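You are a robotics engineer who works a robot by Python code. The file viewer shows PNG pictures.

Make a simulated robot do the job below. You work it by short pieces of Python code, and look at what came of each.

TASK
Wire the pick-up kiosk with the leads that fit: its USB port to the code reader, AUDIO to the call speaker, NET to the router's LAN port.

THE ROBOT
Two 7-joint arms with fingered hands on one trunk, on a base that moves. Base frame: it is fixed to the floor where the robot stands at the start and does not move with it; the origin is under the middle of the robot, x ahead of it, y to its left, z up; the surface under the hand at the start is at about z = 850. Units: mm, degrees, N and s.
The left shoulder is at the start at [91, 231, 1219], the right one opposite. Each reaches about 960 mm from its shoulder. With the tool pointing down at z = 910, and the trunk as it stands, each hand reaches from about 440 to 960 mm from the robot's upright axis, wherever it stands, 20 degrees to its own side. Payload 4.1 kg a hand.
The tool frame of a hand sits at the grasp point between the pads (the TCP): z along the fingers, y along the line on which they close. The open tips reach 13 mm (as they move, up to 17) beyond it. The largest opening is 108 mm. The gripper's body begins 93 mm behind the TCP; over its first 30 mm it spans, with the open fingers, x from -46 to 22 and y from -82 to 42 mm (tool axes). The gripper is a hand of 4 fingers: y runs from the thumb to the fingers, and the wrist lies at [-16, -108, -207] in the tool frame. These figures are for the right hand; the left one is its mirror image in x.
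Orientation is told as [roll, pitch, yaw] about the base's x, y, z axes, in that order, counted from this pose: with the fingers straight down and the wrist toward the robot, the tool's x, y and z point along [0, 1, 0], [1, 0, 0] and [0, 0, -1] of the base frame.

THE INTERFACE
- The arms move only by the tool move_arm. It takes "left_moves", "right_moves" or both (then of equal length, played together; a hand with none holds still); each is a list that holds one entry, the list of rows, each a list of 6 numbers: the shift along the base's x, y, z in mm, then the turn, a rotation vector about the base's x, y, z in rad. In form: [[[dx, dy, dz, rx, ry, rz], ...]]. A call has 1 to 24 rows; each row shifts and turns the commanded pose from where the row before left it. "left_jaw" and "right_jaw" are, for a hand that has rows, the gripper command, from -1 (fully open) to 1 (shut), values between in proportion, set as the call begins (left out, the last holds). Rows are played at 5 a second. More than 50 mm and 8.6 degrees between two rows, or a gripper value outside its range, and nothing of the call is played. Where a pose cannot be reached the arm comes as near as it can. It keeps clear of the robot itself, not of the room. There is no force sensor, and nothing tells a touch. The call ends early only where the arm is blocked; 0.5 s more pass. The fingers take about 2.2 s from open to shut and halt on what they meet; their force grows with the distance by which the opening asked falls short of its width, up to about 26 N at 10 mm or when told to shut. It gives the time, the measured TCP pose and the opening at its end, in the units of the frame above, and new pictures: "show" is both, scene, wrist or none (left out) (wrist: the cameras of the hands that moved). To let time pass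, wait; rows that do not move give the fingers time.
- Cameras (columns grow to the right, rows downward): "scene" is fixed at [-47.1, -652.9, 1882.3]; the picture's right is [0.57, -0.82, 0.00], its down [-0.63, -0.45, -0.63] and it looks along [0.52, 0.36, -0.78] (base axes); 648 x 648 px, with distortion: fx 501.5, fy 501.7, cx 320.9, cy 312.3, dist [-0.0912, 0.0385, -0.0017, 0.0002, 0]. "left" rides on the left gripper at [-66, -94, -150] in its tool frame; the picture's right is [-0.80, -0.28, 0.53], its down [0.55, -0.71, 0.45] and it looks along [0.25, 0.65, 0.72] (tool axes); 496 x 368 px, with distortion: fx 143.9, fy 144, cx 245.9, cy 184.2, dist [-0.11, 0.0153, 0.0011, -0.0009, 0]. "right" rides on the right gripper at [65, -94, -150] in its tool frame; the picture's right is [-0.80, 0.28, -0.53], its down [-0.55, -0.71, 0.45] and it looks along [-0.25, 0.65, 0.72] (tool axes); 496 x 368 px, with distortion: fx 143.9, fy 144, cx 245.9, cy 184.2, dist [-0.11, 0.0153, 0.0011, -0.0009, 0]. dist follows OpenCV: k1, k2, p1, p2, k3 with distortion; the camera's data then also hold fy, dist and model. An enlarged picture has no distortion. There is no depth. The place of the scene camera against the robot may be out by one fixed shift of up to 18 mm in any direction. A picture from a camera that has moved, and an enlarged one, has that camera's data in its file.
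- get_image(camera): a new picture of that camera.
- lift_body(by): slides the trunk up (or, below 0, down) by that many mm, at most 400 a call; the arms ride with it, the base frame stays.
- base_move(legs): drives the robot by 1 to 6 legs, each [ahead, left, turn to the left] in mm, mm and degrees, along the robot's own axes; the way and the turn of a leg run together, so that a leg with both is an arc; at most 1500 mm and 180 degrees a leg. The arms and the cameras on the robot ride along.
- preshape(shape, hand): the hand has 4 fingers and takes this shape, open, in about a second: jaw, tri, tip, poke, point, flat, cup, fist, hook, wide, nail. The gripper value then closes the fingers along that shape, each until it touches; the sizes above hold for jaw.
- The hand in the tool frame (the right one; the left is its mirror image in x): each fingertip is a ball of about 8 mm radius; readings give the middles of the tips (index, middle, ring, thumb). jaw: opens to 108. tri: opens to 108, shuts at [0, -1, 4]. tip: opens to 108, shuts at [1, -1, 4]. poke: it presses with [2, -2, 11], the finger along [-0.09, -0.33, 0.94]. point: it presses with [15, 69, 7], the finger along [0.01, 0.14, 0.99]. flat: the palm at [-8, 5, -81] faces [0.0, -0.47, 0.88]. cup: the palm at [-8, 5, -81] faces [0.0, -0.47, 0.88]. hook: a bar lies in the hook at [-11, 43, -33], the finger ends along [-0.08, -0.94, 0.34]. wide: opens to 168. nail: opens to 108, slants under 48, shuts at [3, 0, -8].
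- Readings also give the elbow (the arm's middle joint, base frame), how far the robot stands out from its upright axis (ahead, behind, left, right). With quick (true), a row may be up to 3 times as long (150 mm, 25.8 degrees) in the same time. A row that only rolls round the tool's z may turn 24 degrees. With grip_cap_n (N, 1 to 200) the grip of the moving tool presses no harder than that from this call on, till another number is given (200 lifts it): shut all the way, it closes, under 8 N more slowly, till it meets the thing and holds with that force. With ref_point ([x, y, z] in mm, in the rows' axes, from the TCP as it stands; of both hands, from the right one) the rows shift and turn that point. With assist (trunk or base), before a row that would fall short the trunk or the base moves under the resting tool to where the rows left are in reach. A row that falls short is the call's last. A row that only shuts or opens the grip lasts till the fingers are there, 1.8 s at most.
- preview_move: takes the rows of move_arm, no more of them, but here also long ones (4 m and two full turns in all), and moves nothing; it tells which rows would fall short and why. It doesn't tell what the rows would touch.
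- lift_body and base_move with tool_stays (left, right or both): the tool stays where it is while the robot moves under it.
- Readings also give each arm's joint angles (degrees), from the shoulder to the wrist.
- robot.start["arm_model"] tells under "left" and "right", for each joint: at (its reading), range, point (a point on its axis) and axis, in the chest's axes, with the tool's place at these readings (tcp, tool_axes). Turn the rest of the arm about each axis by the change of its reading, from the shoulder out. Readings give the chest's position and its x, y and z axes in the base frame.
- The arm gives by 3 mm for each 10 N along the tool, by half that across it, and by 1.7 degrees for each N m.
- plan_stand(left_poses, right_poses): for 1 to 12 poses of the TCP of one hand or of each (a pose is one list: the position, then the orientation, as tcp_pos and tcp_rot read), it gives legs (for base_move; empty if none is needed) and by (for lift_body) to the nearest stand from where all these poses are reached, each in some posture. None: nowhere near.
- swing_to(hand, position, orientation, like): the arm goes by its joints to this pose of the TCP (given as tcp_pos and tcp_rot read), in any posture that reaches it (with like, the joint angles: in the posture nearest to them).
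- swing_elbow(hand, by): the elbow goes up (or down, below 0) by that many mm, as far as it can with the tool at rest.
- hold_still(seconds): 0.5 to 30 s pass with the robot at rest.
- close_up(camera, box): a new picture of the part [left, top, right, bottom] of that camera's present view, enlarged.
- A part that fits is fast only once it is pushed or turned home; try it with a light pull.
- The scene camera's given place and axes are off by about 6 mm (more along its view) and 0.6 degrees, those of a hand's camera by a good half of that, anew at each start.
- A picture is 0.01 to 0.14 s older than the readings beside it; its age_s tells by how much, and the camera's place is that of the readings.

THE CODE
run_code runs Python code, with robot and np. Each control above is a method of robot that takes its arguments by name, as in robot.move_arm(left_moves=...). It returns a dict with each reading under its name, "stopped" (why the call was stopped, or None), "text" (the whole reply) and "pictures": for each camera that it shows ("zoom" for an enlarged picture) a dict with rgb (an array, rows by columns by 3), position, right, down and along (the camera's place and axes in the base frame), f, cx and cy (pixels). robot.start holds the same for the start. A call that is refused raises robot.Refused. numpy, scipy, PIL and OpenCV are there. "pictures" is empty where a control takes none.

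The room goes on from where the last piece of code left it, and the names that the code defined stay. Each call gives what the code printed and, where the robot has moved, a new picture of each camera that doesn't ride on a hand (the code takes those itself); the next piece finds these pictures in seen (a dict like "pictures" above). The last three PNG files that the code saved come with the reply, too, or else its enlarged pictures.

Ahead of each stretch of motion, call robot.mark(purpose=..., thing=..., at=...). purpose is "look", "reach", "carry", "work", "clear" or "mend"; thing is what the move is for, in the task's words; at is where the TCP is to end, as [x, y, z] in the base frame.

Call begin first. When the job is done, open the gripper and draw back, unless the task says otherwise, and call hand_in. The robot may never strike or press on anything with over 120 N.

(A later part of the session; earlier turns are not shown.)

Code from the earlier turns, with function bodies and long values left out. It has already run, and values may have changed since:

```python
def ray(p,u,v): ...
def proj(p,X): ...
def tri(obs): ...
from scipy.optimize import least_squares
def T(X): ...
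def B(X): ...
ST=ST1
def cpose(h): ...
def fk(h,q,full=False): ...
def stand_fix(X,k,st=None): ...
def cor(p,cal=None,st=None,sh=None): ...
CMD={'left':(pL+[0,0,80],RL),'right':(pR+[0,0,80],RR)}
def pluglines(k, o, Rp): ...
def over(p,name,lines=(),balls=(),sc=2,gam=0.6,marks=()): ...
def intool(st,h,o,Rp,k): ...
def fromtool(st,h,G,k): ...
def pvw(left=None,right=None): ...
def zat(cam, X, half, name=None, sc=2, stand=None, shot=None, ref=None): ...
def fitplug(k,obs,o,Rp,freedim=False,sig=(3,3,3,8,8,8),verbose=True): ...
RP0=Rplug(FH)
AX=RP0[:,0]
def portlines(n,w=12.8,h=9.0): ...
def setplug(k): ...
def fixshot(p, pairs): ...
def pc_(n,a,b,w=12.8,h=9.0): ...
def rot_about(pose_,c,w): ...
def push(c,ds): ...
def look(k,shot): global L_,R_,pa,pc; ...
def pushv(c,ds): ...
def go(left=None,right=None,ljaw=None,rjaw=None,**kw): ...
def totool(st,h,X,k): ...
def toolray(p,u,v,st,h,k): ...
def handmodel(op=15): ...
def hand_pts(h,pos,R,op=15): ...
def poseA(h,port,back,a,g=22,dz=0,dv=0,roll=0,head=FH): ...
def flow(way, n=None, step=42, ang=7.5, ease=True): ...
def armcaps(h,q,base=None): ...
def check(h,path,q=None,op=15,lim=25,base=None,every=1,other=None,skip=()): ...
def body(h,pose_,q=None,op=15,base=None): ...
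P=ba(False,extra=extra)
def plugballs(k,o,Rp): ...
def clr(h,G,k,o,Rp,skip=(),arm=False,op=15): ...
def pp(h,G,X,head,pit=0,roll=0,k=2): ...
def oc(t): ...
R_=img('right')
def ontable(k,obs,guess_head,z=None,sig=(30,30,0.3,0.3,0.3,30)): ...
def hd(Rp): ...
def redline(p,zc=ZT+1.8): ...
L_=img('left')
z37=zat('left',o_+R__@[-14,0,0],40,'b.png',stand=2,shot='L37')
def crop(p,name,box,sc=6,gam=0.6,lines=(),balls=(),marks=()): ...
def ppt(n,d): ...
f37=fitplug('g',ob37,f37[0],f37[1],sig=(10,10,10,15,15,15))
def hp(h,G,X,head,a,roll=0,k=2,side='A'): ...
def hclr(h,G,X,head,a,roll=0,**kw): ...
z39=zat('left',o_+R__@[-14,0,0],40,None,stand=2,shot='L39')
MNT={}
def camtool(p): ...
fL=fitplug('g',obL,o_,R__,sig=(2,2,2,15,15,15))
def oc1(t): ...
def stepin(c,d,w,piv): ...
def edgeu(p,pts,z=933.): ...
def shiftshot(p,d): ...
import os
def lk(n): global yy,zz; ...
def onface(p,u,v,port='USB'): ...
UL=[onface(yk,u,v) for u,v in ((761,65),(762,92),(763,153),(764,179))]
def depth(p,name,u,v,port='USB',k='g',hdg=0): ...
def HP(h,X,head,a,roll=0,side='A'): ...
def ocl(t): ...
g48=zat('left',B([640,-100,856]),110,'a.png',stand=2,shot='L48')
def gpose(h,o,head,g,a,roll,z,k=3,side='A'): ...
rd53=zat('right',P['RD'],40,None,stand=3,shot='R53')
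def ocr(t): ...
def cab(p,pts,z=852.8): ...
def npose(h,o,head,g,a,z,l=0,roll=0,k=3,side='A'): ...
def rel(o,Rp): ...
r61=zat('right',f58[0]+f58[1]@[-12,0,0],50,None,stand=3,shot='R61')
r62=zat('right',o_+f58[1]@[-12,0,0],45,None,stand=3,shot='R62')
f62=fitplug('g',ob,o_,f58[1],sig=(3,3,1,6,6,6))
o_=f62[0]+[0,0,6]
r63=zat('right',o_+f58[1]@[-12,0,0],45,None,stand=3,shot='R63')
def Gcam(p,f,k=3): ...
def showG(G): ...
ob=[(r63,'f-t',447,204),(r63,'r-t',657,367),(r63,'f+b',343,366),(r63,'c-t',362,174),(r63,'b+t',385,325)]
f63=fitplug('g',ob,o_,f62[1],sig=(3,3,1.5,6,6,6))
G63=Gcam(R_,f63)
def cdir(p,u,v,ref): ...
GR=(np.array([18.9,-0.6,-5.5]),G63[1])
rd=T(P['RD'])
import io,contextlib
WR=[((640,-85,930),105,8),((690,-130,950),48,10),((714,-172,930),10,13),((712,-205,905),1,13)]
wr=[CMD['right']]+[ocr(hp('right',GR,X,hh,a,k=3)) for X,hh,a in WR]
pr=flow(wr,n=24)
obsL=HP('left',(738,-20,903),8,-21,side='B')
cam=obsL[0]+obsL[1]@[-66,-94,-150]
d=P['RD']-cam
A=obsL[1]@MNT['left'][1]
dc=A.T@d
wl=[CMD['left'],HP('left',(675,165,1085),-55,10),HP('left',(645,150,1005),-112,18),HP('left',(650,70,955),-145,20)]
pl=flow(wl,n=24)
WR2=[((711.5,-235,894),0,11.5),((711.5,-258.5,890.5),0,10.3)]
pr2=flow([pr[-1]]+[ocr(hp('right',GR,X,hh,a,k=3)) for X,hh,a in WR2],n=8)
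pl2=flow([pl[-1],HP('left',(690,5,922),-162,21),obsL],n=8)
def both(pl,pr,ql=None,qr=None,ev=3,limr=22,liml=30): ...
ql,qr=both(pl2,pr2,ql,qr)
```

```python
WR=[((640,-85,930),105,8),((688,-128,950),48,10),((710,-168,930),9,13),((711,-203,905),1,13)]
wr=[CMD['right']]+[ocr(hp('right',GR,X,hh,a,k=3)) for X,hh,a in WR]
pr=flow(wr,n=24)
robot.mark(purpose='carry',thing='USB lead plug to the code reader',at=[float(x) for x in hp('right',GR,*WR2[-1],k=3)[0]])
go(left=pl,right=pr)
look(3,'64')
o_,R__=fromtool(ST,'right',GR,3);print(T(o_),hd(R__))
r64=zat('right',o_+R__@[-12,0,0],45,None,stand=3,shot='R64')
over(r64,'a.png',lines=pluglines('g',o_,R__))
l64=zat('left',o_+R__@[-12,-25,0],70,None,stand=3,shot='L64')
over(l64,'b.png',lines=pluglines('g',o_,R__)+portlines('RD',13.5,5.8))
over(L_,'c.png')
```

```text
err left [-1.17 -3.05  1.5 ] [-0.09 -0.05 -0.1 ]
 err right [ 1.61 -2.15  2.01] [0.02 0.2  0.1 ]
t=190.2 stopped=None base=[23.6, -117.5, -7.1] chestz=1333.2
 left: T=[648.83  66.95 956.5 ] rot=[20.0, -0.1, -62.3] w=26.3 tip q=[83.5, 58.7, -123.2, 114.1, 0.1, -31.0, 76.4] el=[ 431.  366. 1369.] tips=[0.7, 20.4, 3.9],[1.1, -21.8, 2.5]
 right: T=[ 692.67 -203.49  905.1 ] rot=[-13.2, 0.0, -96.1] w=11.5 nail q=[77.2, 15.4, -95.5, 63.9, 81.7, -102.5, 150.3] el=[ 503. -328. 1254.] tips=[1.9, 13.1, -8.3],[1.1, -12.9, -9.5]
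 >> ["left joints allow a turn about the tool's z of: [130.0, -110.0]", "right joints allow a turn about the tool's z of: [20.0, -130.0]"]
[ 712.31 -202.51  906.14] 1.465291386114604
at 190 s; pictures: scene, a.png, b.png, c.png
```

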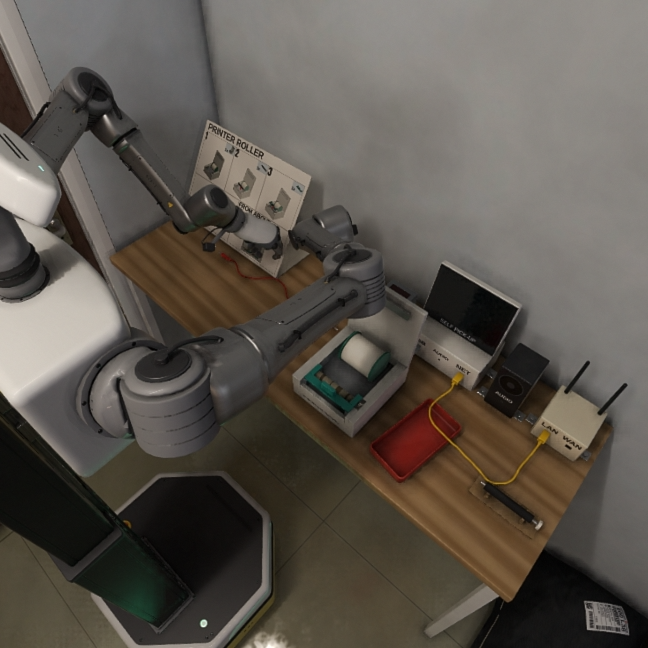

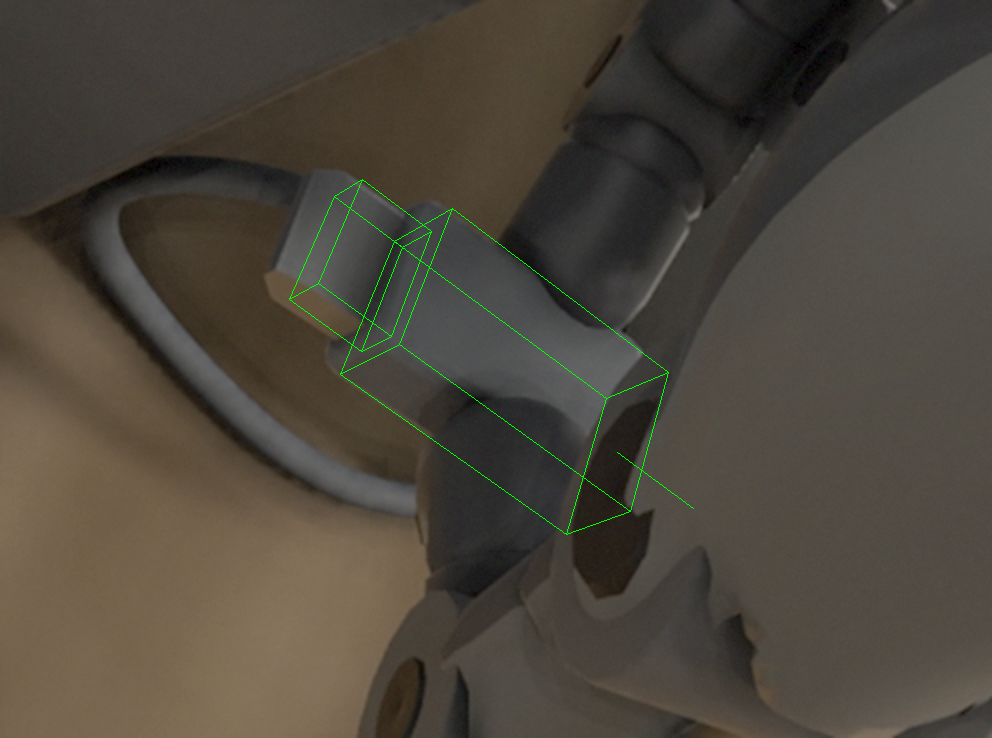

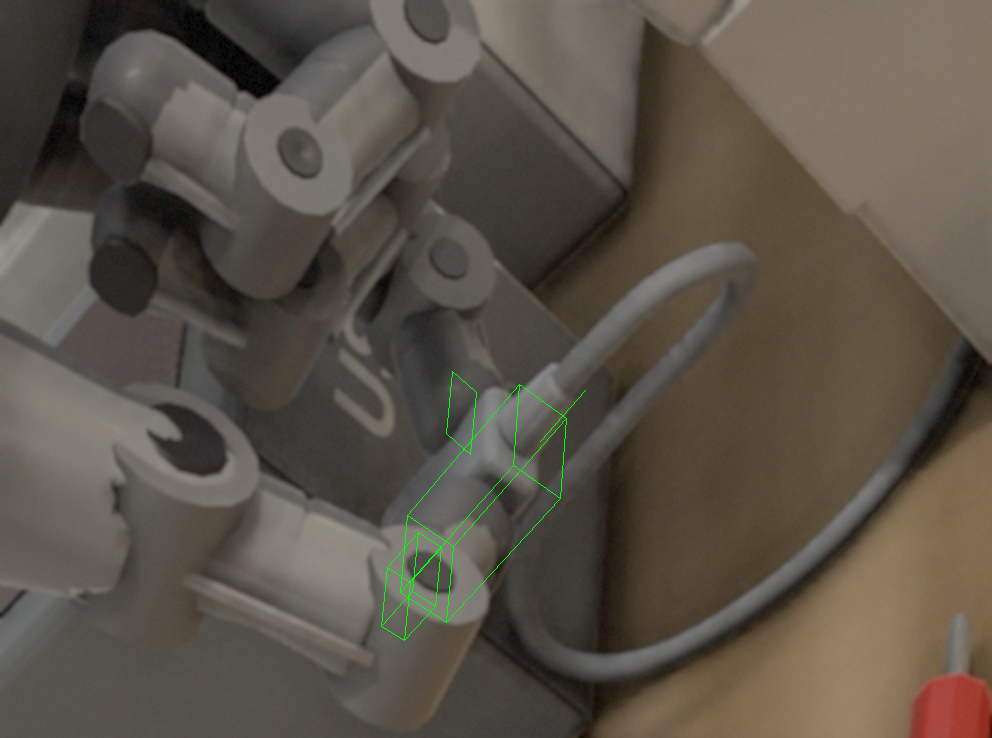

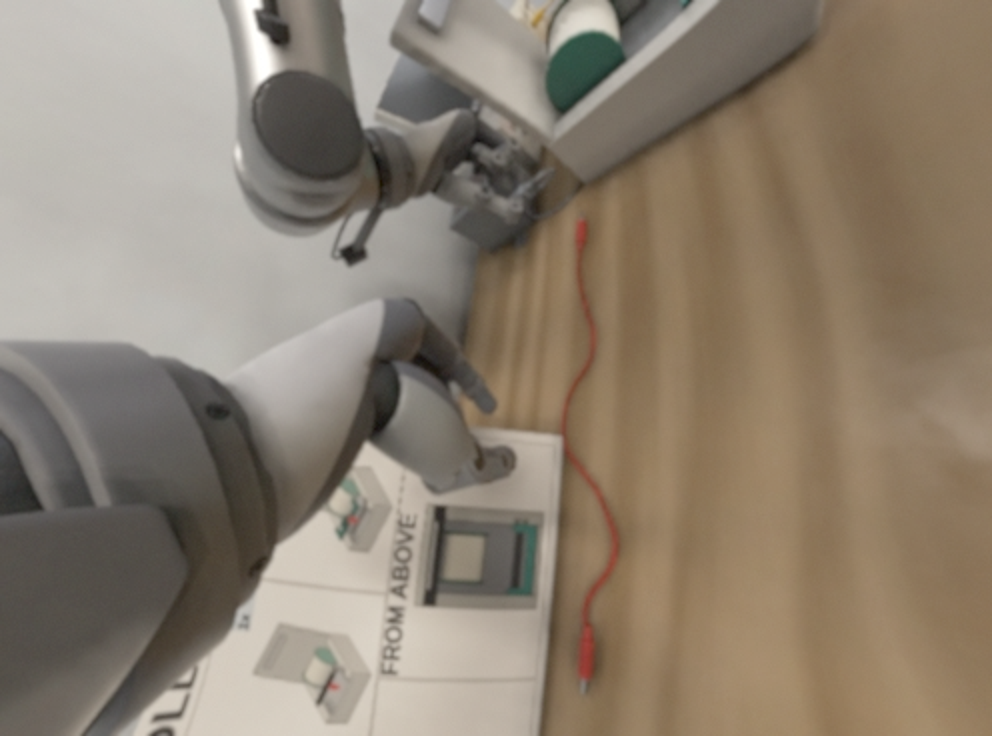

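```python
fixshot(rd53,[(pc_('RD',1,-1,13.5,5.8),397,277),(pc_('RD',1,1,13.5,5.8),467,290),(pc_('RD',-1,1,13.5,5.8),541,447),(pc_('RD',-1,-1,13.5,5.8),472,434)])
RL=[onface(rd53,u,v,'RD') for u,v in ((707,189),(721,221),(758,293),(772,326),(686,477),(863,510))]
print([(RP0.T@(x-P['RD'])).round(1).tolist() for x in RL])
print([(RP0.T@(x-P['USB'])).round(1).tolist() for x in UL])
ob=[(r64,'f-t',430,202),(r64,'r-t',643,351),(r64,'f+b',327,360),(r64,'c-t',345,171),(r64,'b+t',365,320)]
f64=fitplug('g',ob,o_,R__,sig=(2,2,1.5,6,6,6));showG(Gcam(R_,f64))
f64b=fitplug('g',ob+[(l64,'rel',563,380)],o_,R__,sig=(4,4,4,6,6,6));showG(Gcam(R_,f64b));showG(intool(ST,'right',f64b[0],f64b[1],3))
over(l64,'a.png',lines=pluglines('g',*f64b[:2])+portlines('RD',13.5,5.8),marks=RL)
```

```text
R53 shot [-0.04 -0.41 -0.11  0.05  0.07 -0.09] res [-0.1 -0.1  0.1 -0.4  0.4  0.3 -0.3  0.1]
[[-0.0, 18.4, 26.1], [0.0, 15.8, 26.0], [0.0, 10.1, 26.1], [-0.0, 7.5, 25.9], [-0.0, -6.8, 13.6], [0.0, -6.7, 25.9]]
[[0.0, 17.4, 25.7], [0.0, 14.9, 25.7], [0.0, 9.2, 25.7], [-0.0, 6.8, 25.8]]
plug at [ 714.21 -202.97  904.95] roll,pitch(up),head [-1.91 -6.87  3.65] delta [ 2.01 -0.53 -0.96 -3.24  0.23  2.17] dims [27.41 15.29  8.93  8.21 11.78  4.48 10.  ] 
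 res [0.  0.1 0.2 0.6 0.5]
G [18.8  0.1 -4.8] a0 6.2 yaw -2.5 roll 2.6
plug at [ 713.29 -204.    903.73] roll,pitch(up),head [ -1.04 -14.51   0.84] delta [ 1.22 -1.56 -2.26 -2.    7.89 -0.61] dims [27.41 15.29  8.93  8.21 11.78  4.48 10.  ] 
 res [0.1 1.6 0.6 0.8 0.1 0.3]
G [18.2  1.1 -3.4] a0 -1.4 yaw 0.3 roll 1.1
G [20.4  0.9 -3.4] a0 -1.3 yaw 0.2 roll 1.0
at 190 s; pictures: a.png
```

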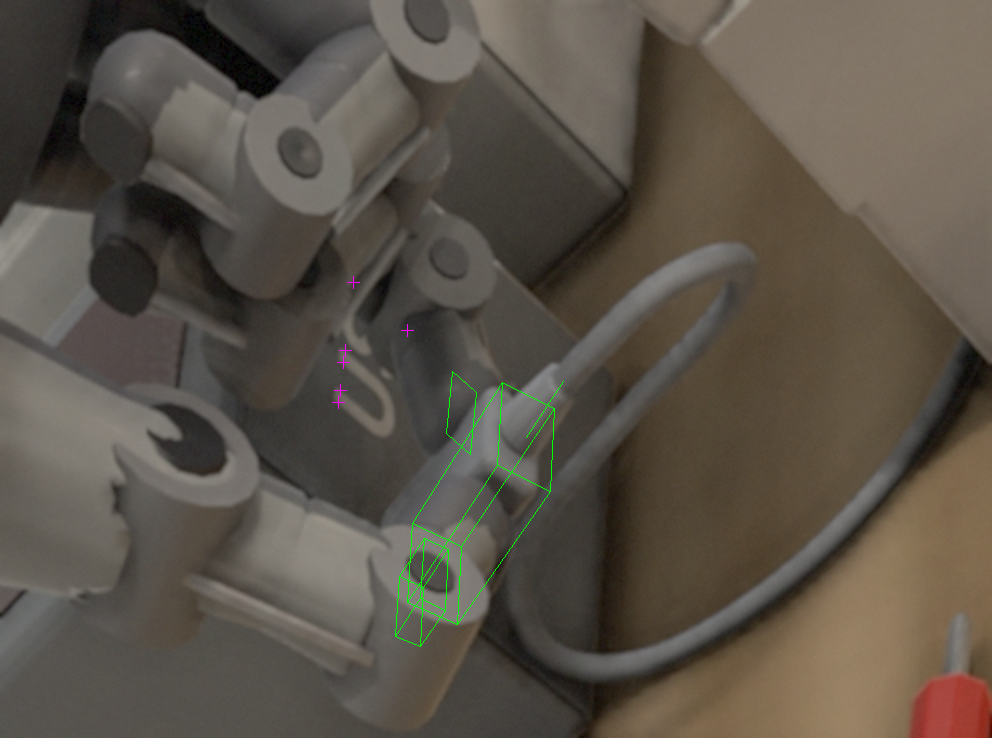

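```python
f64c=fitplug('g',ob+[(l64,'rel',563,380),(l64,'r-t',488,392)],f64[0],f64[1],sig=(4,4,4,1,1,1))
# plug against the command alone
tc,Rc_=CMD['right'];GRk=(Rc_.T@(f64c[0]-tc),Rc_.T@f64c[1]);showG(GRk)
WR2=[((711.5,-215,899),0,12.5),((711.5,-238,893),-1,11.8),((711.5,-258.5,890.8),-1.5,11)]
pr2=flow([CMD['right']]+[hp('right',GRk,X,hh,a,k=3) for X,hh,a in WR2],n=10)
pl2=flow([CMD['left'],HP('left',(690,5,922),-162,21),obsL],n=10)
ql,qr=both(pl2,pr2,ev=3,limr=12)
pvw(left=pl2,right=pr2)
```

```text
plug at [ 714.55 -202.35  906.01] roll,pitch(up),head [ -2.45 -10.13   3.97] delta [ 0.25  0.56  1.12 -0.59  3.25  0.44] dims [27.41 15.29  8.93  8.21 11.78  4.48 10.  ] 
 res [0.2 1.4 0.5 0.7 0.7 0.9 1.4]
G [22.2  1.4 -8.1] a0 2.9 yaw -2.9 roll 3.1
0 0 [ 690. -205. 901.] q [ 83.  14. -108.  63.  93. -94. 150.] e 0.0 ['other fore/palm=52'] | 0 [652. 61. 951.] q [ 77.  59. -115. 113.  7. -31.  65.] e 0.0 [] | 
1 0 [ 689. -209. 898.] q [ 85.  13. -113.  63.  98. -90. 151.] e 0.0 ['other fore/palm=49'] | 0 [656. 50. 946.] q [ 74.  58. -110. 112.  10. -31.  58.] e 0.0 [] | 
2 0 [ 688. -215. 896.] q [ 86.  13. -115.  64.  99. -88. 151.] e 0.0 ['other fore/palm=46'] | 0 [662. 39. 941.] q [ 72.  56. -108. 110.  13. -30.  52.] e 0.0 [] | 
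3 0 [ 688. -221. 893.] q [ 86.  14. -116.  65. 100. -87. 151.] e 0.0 ['other fore/palm=45'] | 0 [670. 27. 935.] q [ 71.  55. -106. 108.  16. -28.  46.] e 0.0 [] | 
4 0 [ 688. -228. 891.] q [ 86.  14. -117.  65. 100. -87. 152.] e 0.0 ['other fore/palm=45'] | 0 [680. 16. 928.] q [ 70.  53. -105. 105.  19. -25.  41.] e 0.0 [] | 
5 0 [ 688. -234. 890.] q [ 86.  15. -117.  66.  99. -86. 152.] e 0.0 ['other fore/palm=47'] | 0 [690.  5. 922.] q [ 70.  51. -104. 102.  22. -22.  36.] e 0.0 [] | 
6 0 [ 688. -241. 889.] q [ 86.  16. -117.  67.  99. -86. 153.] e 0.0 ['lid:hyp=11', 'other fore/palm=52'] | 0 [701. -4. 916.] q [ 71.  49. -105.  99.  26. -19.  30.] e 0.0 [] | 
7 0 [ 688. -247. 888.] q [ 86.  17. -117.  68.  98. -86. 153.] e 0.0 ['lid:hyp=8', 'other fore/palm=58'] | 0 [714. -11. 911.] q [ 72.  47. -106.  96.  32. -15.  24.] e 0.0 [] | 
8 0 [ 688. -252. 887.] q [ 85.  18. -117.  69.  97. -86. 153.] e 0.0 ['lid:hyp=6', 'other fore/palm=65'] | 0 [727. -16. 907.] q [ 74.  45. -108.  92.  38. -12.  18.] e 0.0 [] | 
9 0 [ 688. -256. 887.] q [ 85.  19. -116.  69.  97. -86. 154.] e 0.0 ['lid:hyp=6', 'other fore/palm=71'] | 0 [738. -20. 903.] q [ 75.  43. -110.  89.  45.  -9.  12.] e 0.0 [] | 
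left_moves max step 16.0 3.3
right_moves max step 7.1 0.4
every row is in reach
at 190 s; pictures: scene
```

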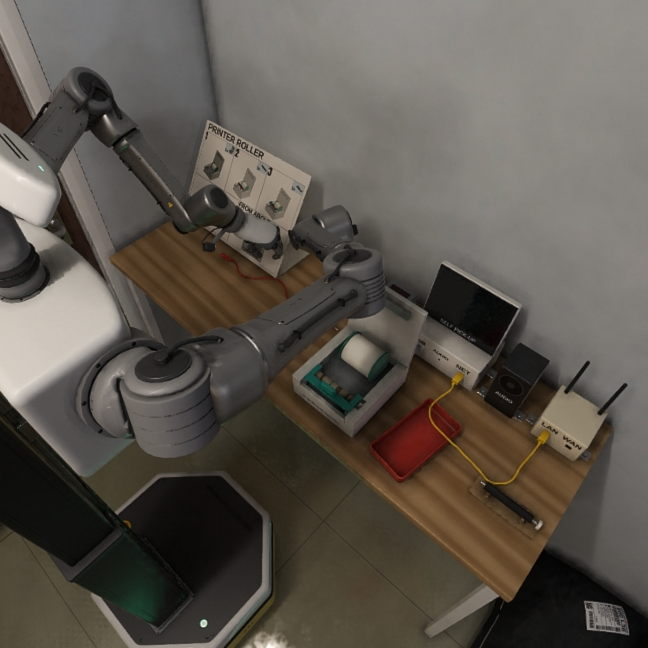

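```python
go(left=pl2,right=pr2)
def lk3(n):
    global yy,zz
    look(3,n)
    tc,Rc_=CMD['right'];o_,R__=tc+Rc_@GRk[0],Rc_@GRk[1];print('by cmd',RP0.T@(o_-P['RD']))
    yy=zat('left',P['RD']+RP0@[-16,4,6],34,None,stand=3,shot='L'+n)
    over(yy,'a.png',sc=2,gam=0.5,lines=portlines('RD',13.5,5.8),marks=RL)
    zz=zat('right',o_+R__@[-12,0,0],45,None,stand=3,shot='R'+n)
    over(zz,'b.png',sc=2,gam=0.5)
    zat('left',P['RD']+RP0@[-40,20,70],150,'c.png',stand=3,shot='L'+n)
    return o_,R__
o_,R__=lk3('65')
```

```text
err left [-0.73 -4.39  0.6 ] [-0.2 -0.   0.2]
 err right [-0.96 -2.13  1.83] [ 0.23  0.17 -0.1 ]
t=193.5 stopped=None base=[23.6, -117.5, -7.1] chestz=1332.6
 left: T=[737.27 -24.39 903.6 ] rot=[21.0, -0.2, -89.0] w=26.3 tip q=[78.1, 42.1, -117.1, 82.1, -1.8, 1.2, 61.6] el=[ 477.  282. 1307.] tips=[0.7, 20.4, 3.9],[1.1, -21.8, 2.5]
 right: T=[ 687.23 -258.61  888.9 ] rot=[-11.2, 0.2, -98.8] w=11.6 nail q=[74.4, 23.0, -95.6, 71.4, 79.0, -100.4, 154.1] el=[ 499. -380. 1247.] tips=[1.9, 13.1, -8.3],[1.1, -12.9, -9.5]
 >> ["left joints allow a turn about the tool's z of: [110.0, -120.0]", "right joints allow a turn about the tool's z of: [40.0, -210.0]"]
by cmd [-15.67  -0.11   1.03]
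at 193 s; pictures: scene, a.png, b.png, c.png
```

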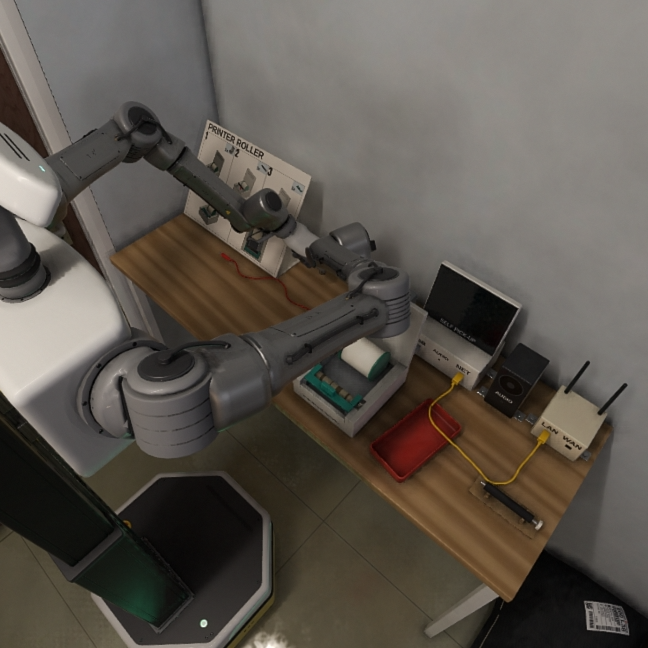

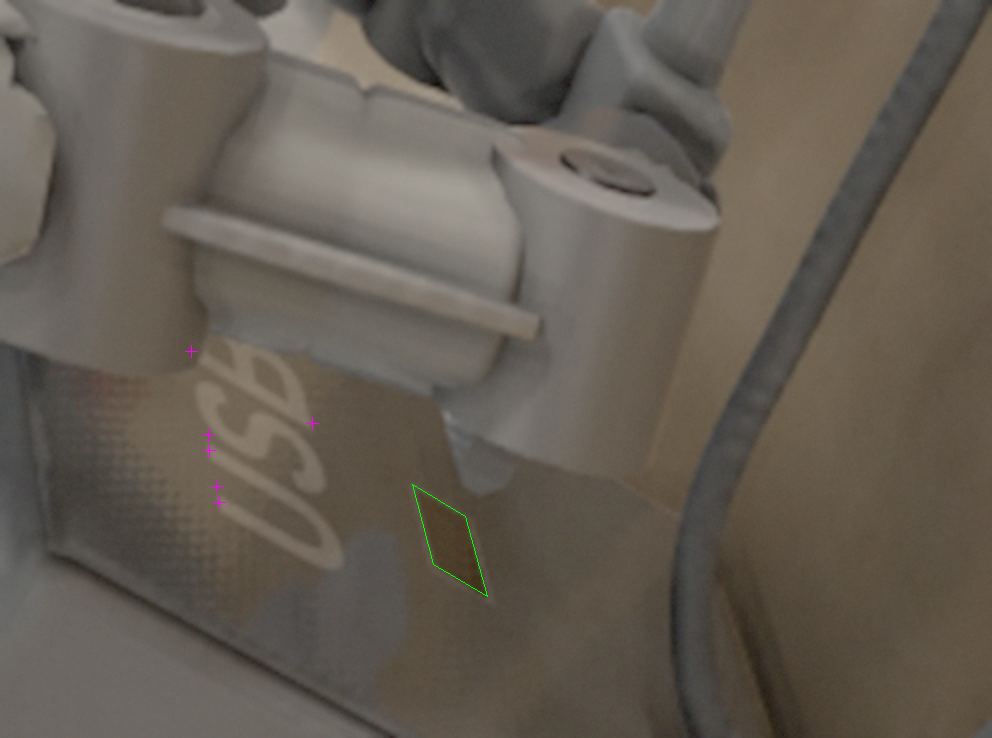

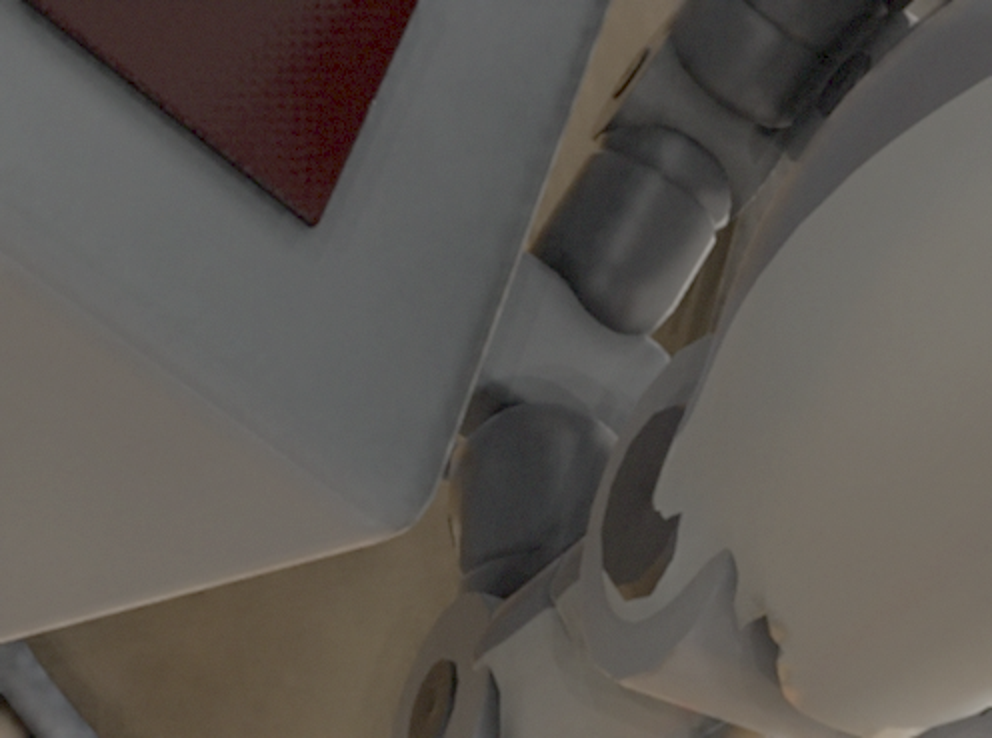

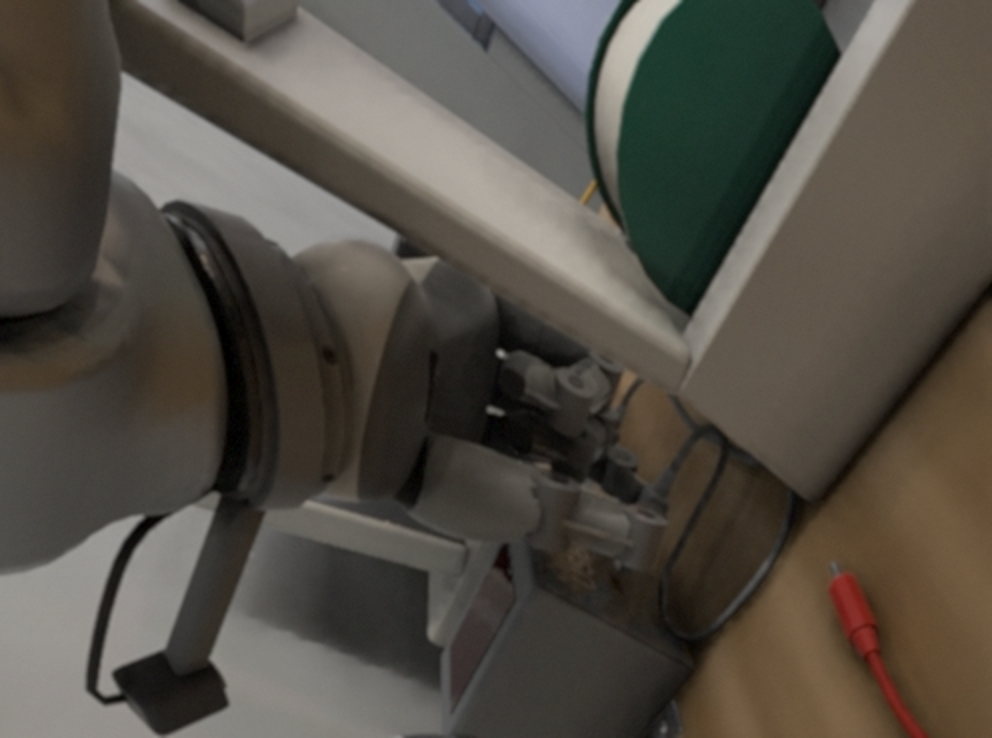

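```python
y65,z65=yy,zz
crop(y65,'a.png',(380,380,560,620),sc=10,gam=0.5);os.remove('_t.png')
over(z65,'b.png',lines=pluglines('g',o_,R__),marks=[P['rdWinFL'],P['rdFTL']],gam=0.5)
crop(y65,'c.png',(520,0,780,260),sc=8,gam=0.5,lines=pluglines('g',o_,R__));os.remove('_t.png')
```

```text
at 193 s; pictures: a.png, b.png, c.png
```

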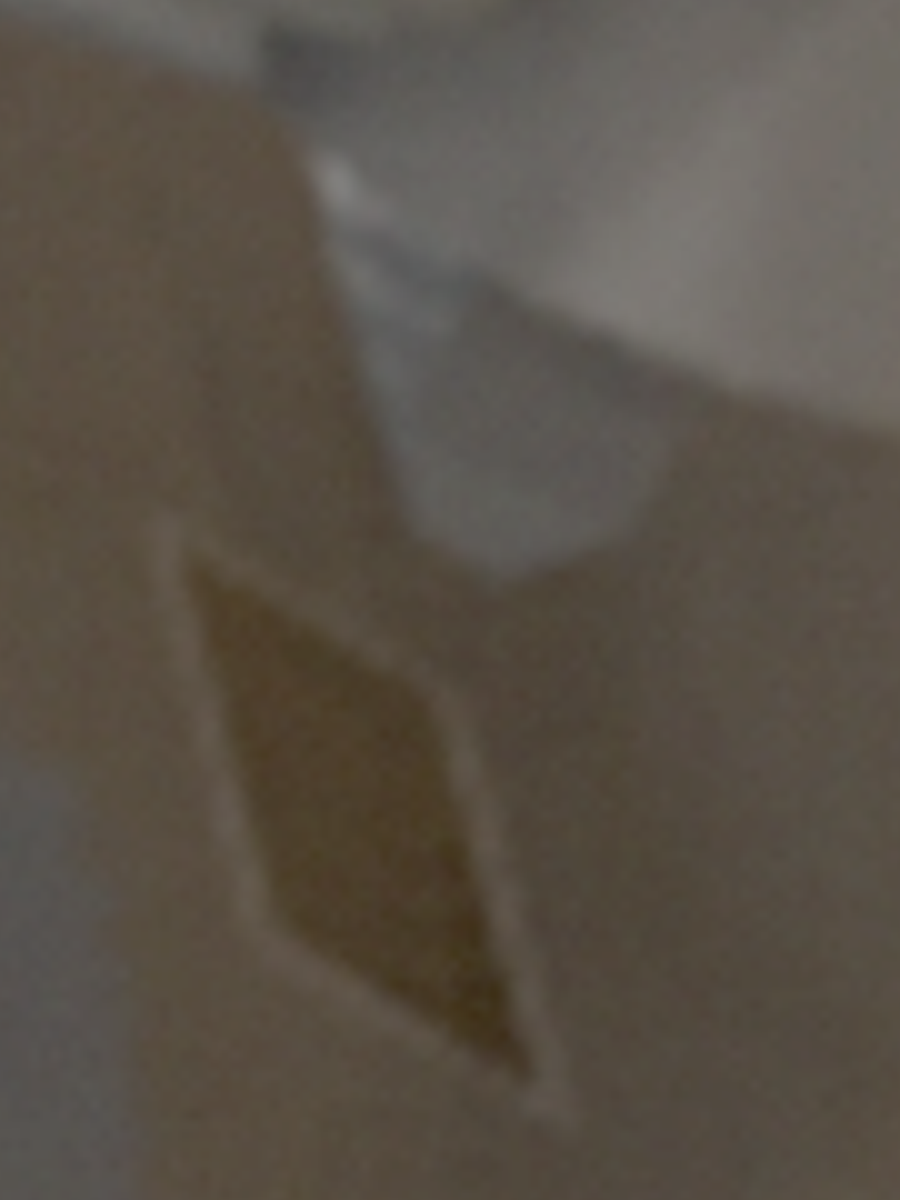

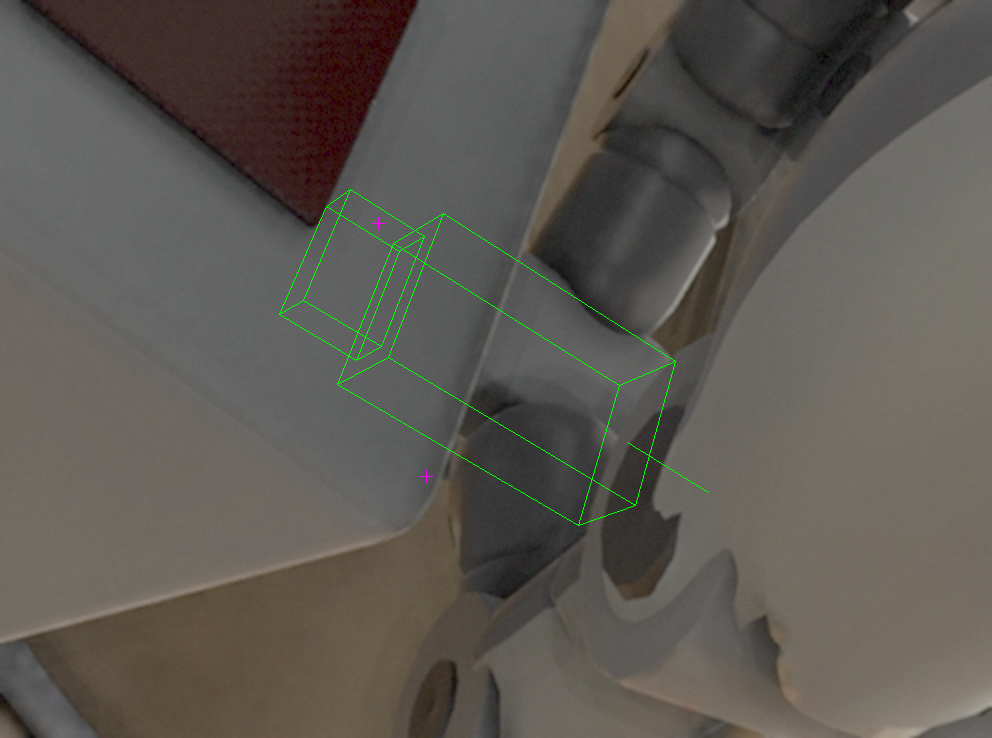

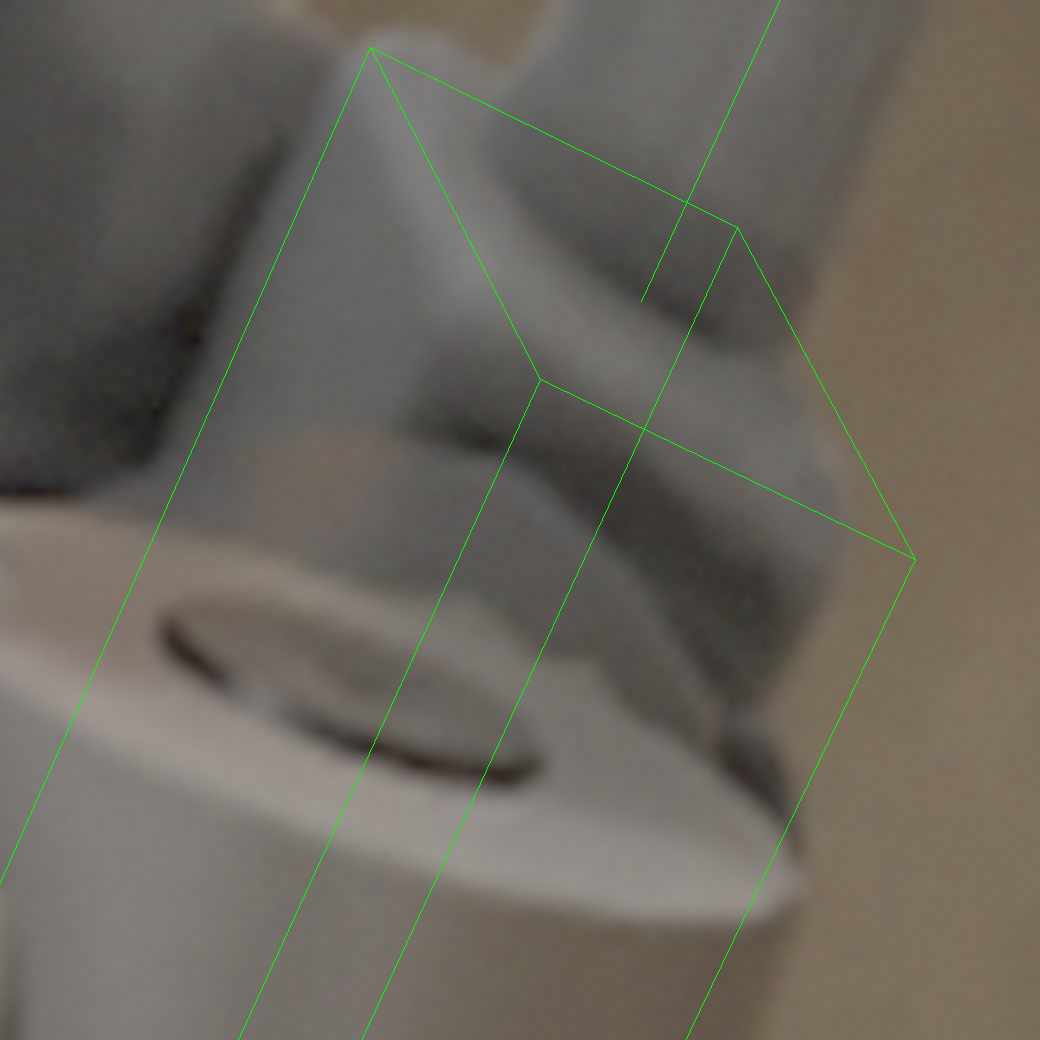

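```python
def calib(p,f,pts):
    q=cor(p)
    def fn(x): return np.concatenate([proj(q,f[0]+f[1]@[x[0],sy*x[1],sz*x[2]])[0]-[(u+.5)/2-.5,(v+.5)/2-.5] for sy,sz,u,v in pts])
    s=least_squares(fn,[10,5,1.2]);return s.x.round(2),s.fun.round(1)
print(calib(z37,f37,[(-1,1,742,266),(-1,-1,754,275),(1,1,705,151)]))
print(calib(z39,fL,[(-1,1,753,250),(-1,-1,767,260),(1,1,709,135)]))
print(calib(r64,f64,[(1,1,280,266),(1,-1,266,275),(-1,1,312,171)]))
fixshot(y65,[(pc_('RD',-1,1,13.5,5.8),417,489),(pc_('RD',-1,-1,13.5,5.8),467,519),(pc_('RD',1,-1,13.5,5.8),487,597),(pc_('RD',1,1,13.5,5.8),435,564)])
w65=zat('left',P['rdWinFL'],30,'a.png',stand=3,shot='L65')
crop(l64,'b.png',(100,300,420,460),sc=8);os.remove('_t.png')
```

```text
(array([9.52, 5.28, 0.86]), array([ 1. ,  0.9,  0.9, -1.1, -1.4,  1.1]))
(array([9.76, 5.37, 0.83]), array([ 0.6,  0.9, -0.1, -2. , -1.5, -0.4]))
(array([9.41, 5.19, 0.84]), array([-1.6, -0. ,  0.2, -1.8,  2.8, -0.1]))
L65 shot [ 0.02  0.09 -0.05  0.03 -0.02 -0.03] res [-0.2 -0.3  0.  -0.1  0.2  0.1  0.   0.2]
at 193 s; pictures: a.png, b.png
```

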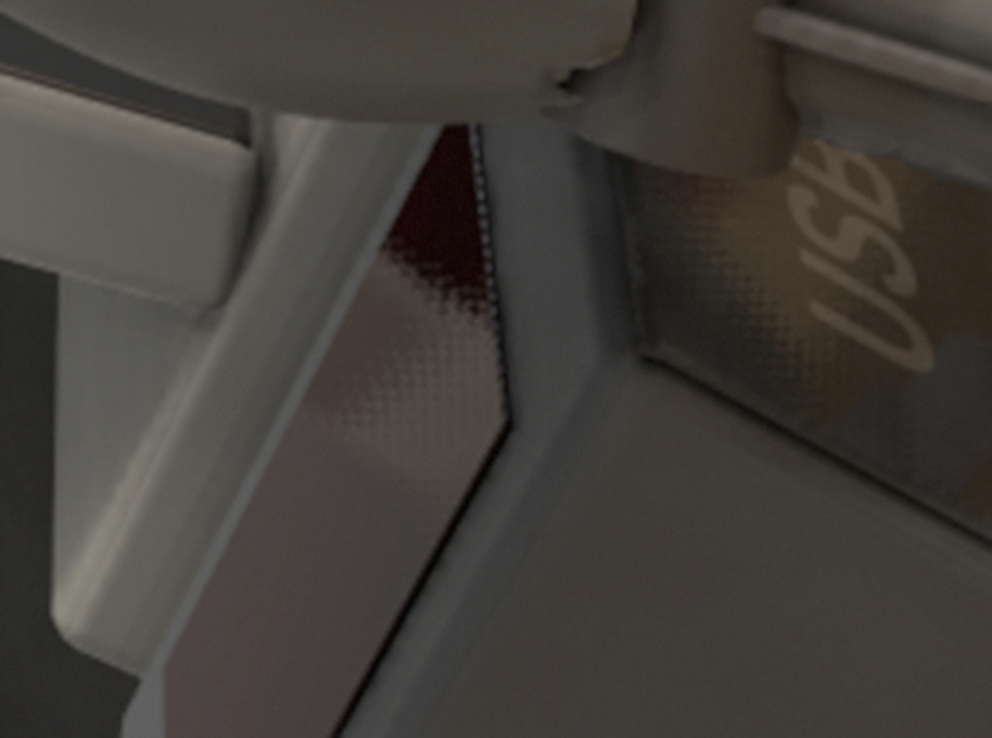

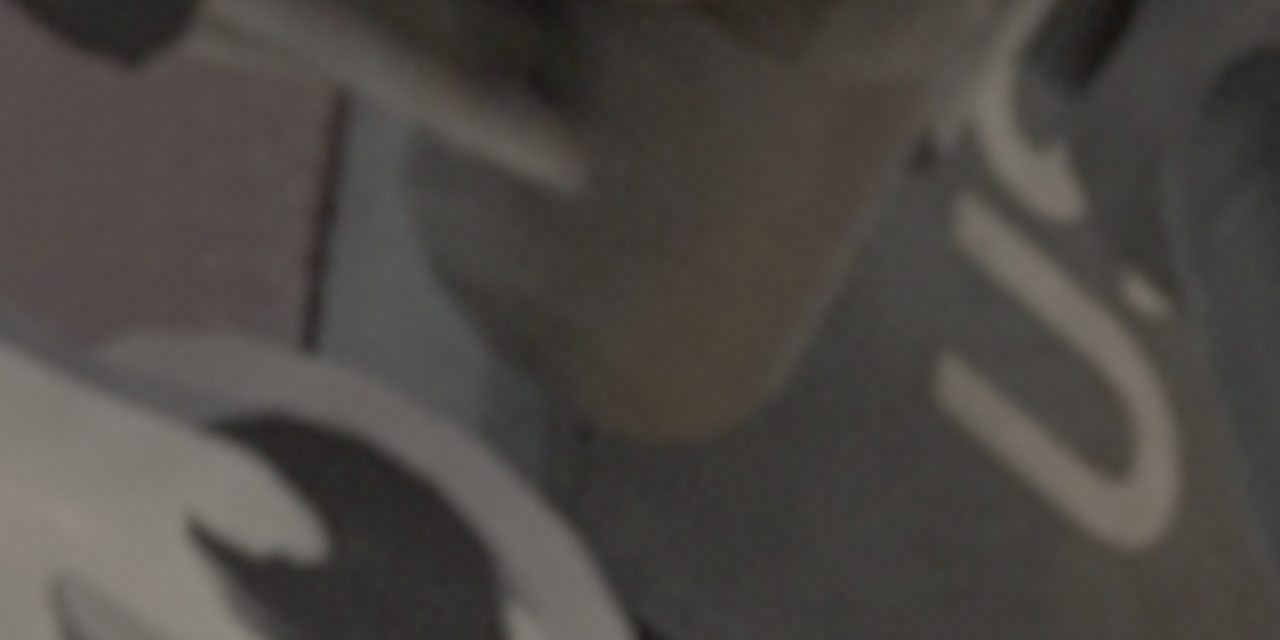

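```python
h2=lambda u:(u+.5)/2-.5
Xw,res=tri([(cor(w65),h2(511),h2(424)),(cor(z65),h2(316),h2(226))]);print(RP0.T@(Xw-P['RD']),res)
X2,res=tri([(cor(w65),h2(511),h2(424)),(cor(g48),h2(727),h2(137))]);print(RP0.T@(X2-P['RD']),res)
_ppt2=ppt
def ppt(n,d):
    if n[0]=='t' and len(n)==3 and n!='tip':
        sy,sz=(1 if n[1]=='+' else -1),(1 if n[2]=='t' else -1);return np.array([9.6,sy*5.25,sz*0.85])
    return _ppt2(n,d)
ob=[(y65,'r-t',617,9),(y65,'r+b',729,127),(y65,'c+b',507,486),(y65,'t+b',480,496),(y65,'t+t',463,487),(z65,'r-t',667,353)]
f65=fitplug('g',ob,o_,R__,sig=(4,4,4,3,5,2))
print('tip',RP0.T@(f65[0]+f65[1]@[9.6,0,0]-P['RD']))
crop(y65,'a.png',(380,0,780,620),sc=4,gam=0.5,lines=pluglines('g',*f65[:2]));os.remove('_t.png')
over(z65,'b.png',lines=pluglines('g',*f65[:2]),marks=[Xw],gam=0.5)
```

```text
[15.62 31.1  46.48] [0.1, 0.1]
[16.62 29.12 45.94] [0.1, 0.1]
plug at [ 711.37 -259.88  893.01] roll,pitch(up),head [ 1.85 -4.44  1.71] delta [-0.48 -1.47  2.11  4.38 -3.69  0.23] dims [27.41 15.29  8.93  8.21 11.78  4.48 10.  ] 
 res [0.2 0.1 0.7 0.1 0.1 0.9]
tip [-6.23 -1.12  2.5 ]
at 193 s; pictures: a.png, b.png
```

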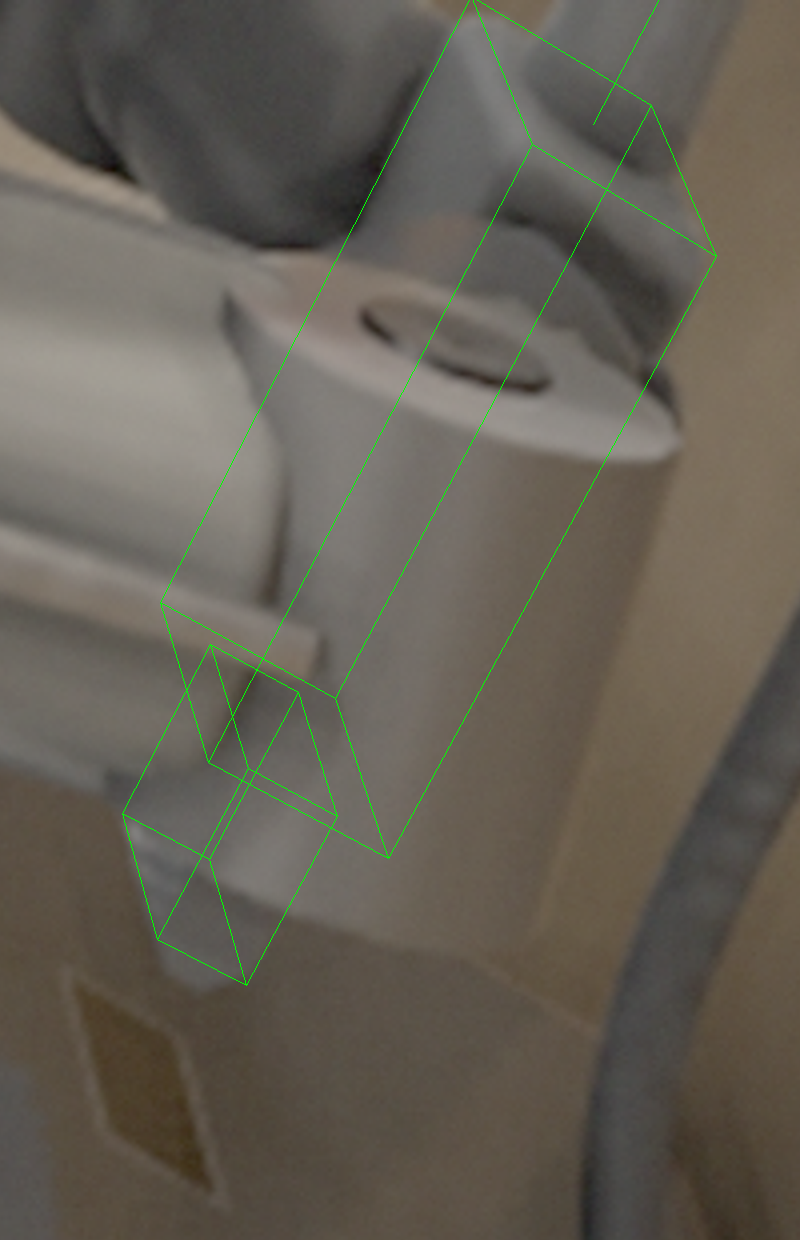

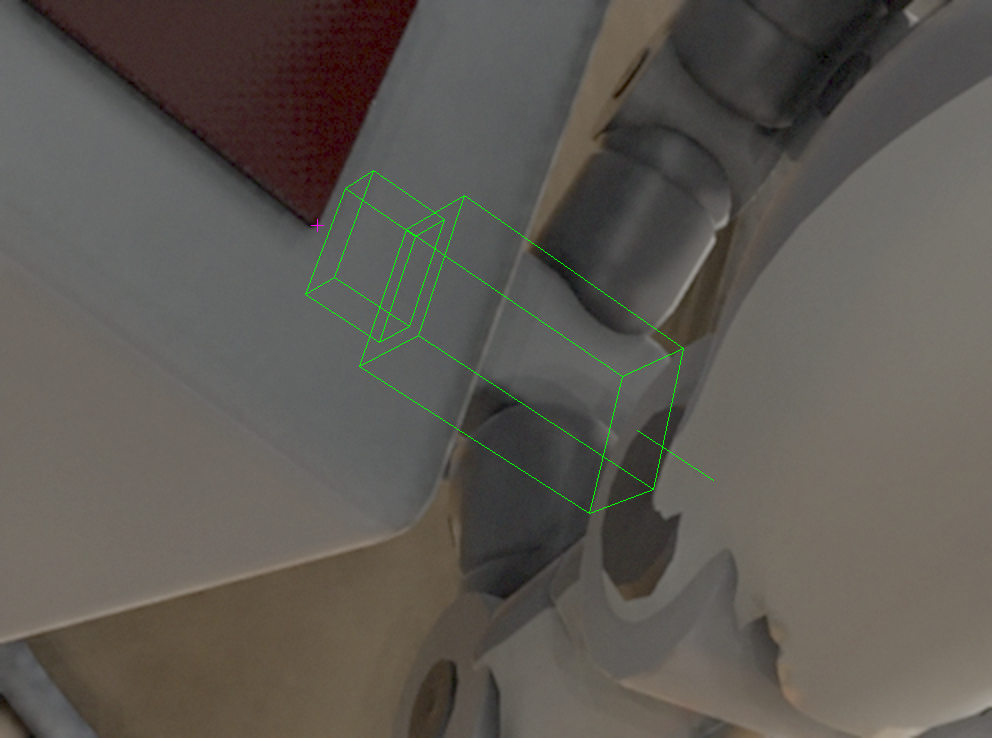

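```python
c0=CMD['right'];tipw=f65[0]+f65[1]@[9.6,0,0];piv=c0[0]+(tipw-cpose('right')[0])
robot.mark(purpose='work',thing='USB plug into the code reader',at=[float(x) for x in c0[0]+AX*17])
go(right=[stepin(c0,[2.5,0.8,-1.8],[0,-1.0,-0.7],piv),stepin(c0,[4.8,1.1,-2.5],[0,-2.5,-1.3],piv)])
o_,R__=lk3('66')
y66,z66=yy,zz
crop(y66,'c.png',(380,420,560,640),sc=10,gam=0.5);os.remove('_t.png')
```

```text
err right [ 0.5  -1.82  1.3 ] [ 0.08  0.29 -0.  ]
t=194.4 stopped=None base=[23.6, -117.5, -7.1] chestz=1332.6
 left: T=[737.27 -24.39 903.5 ] rot=[21.0, -0.2, -89.0] w=26.3 tip q=[78.1, 42.1, -117.1, 82.1, -1.8, 1.2, 61.6] el=[ 477.  282. 1307.] tips=[0.7, 20.4, 3.9],[1.1, -21.8, 2.5]
 right: T=[ 693.72 -256.48  884.4 ] rot=[-8.8, 0.1, -100.0] w=11.5 nail q=[74.0, 22.4, -95.8, 70.9, 77.6, -99.5, 156.4] el=[ 495. -378. 1244.] tips=[1.9, 13.1, -8.3],[1.1, -12.9, -9.5]
 >> ["right joints allow a turn about the tool's z of: [40.0, -210.0]"]
by cmd [-10.9    1.23  -1.92]
at 194 s; pictures: scene, a.png, b.png, c.png
```

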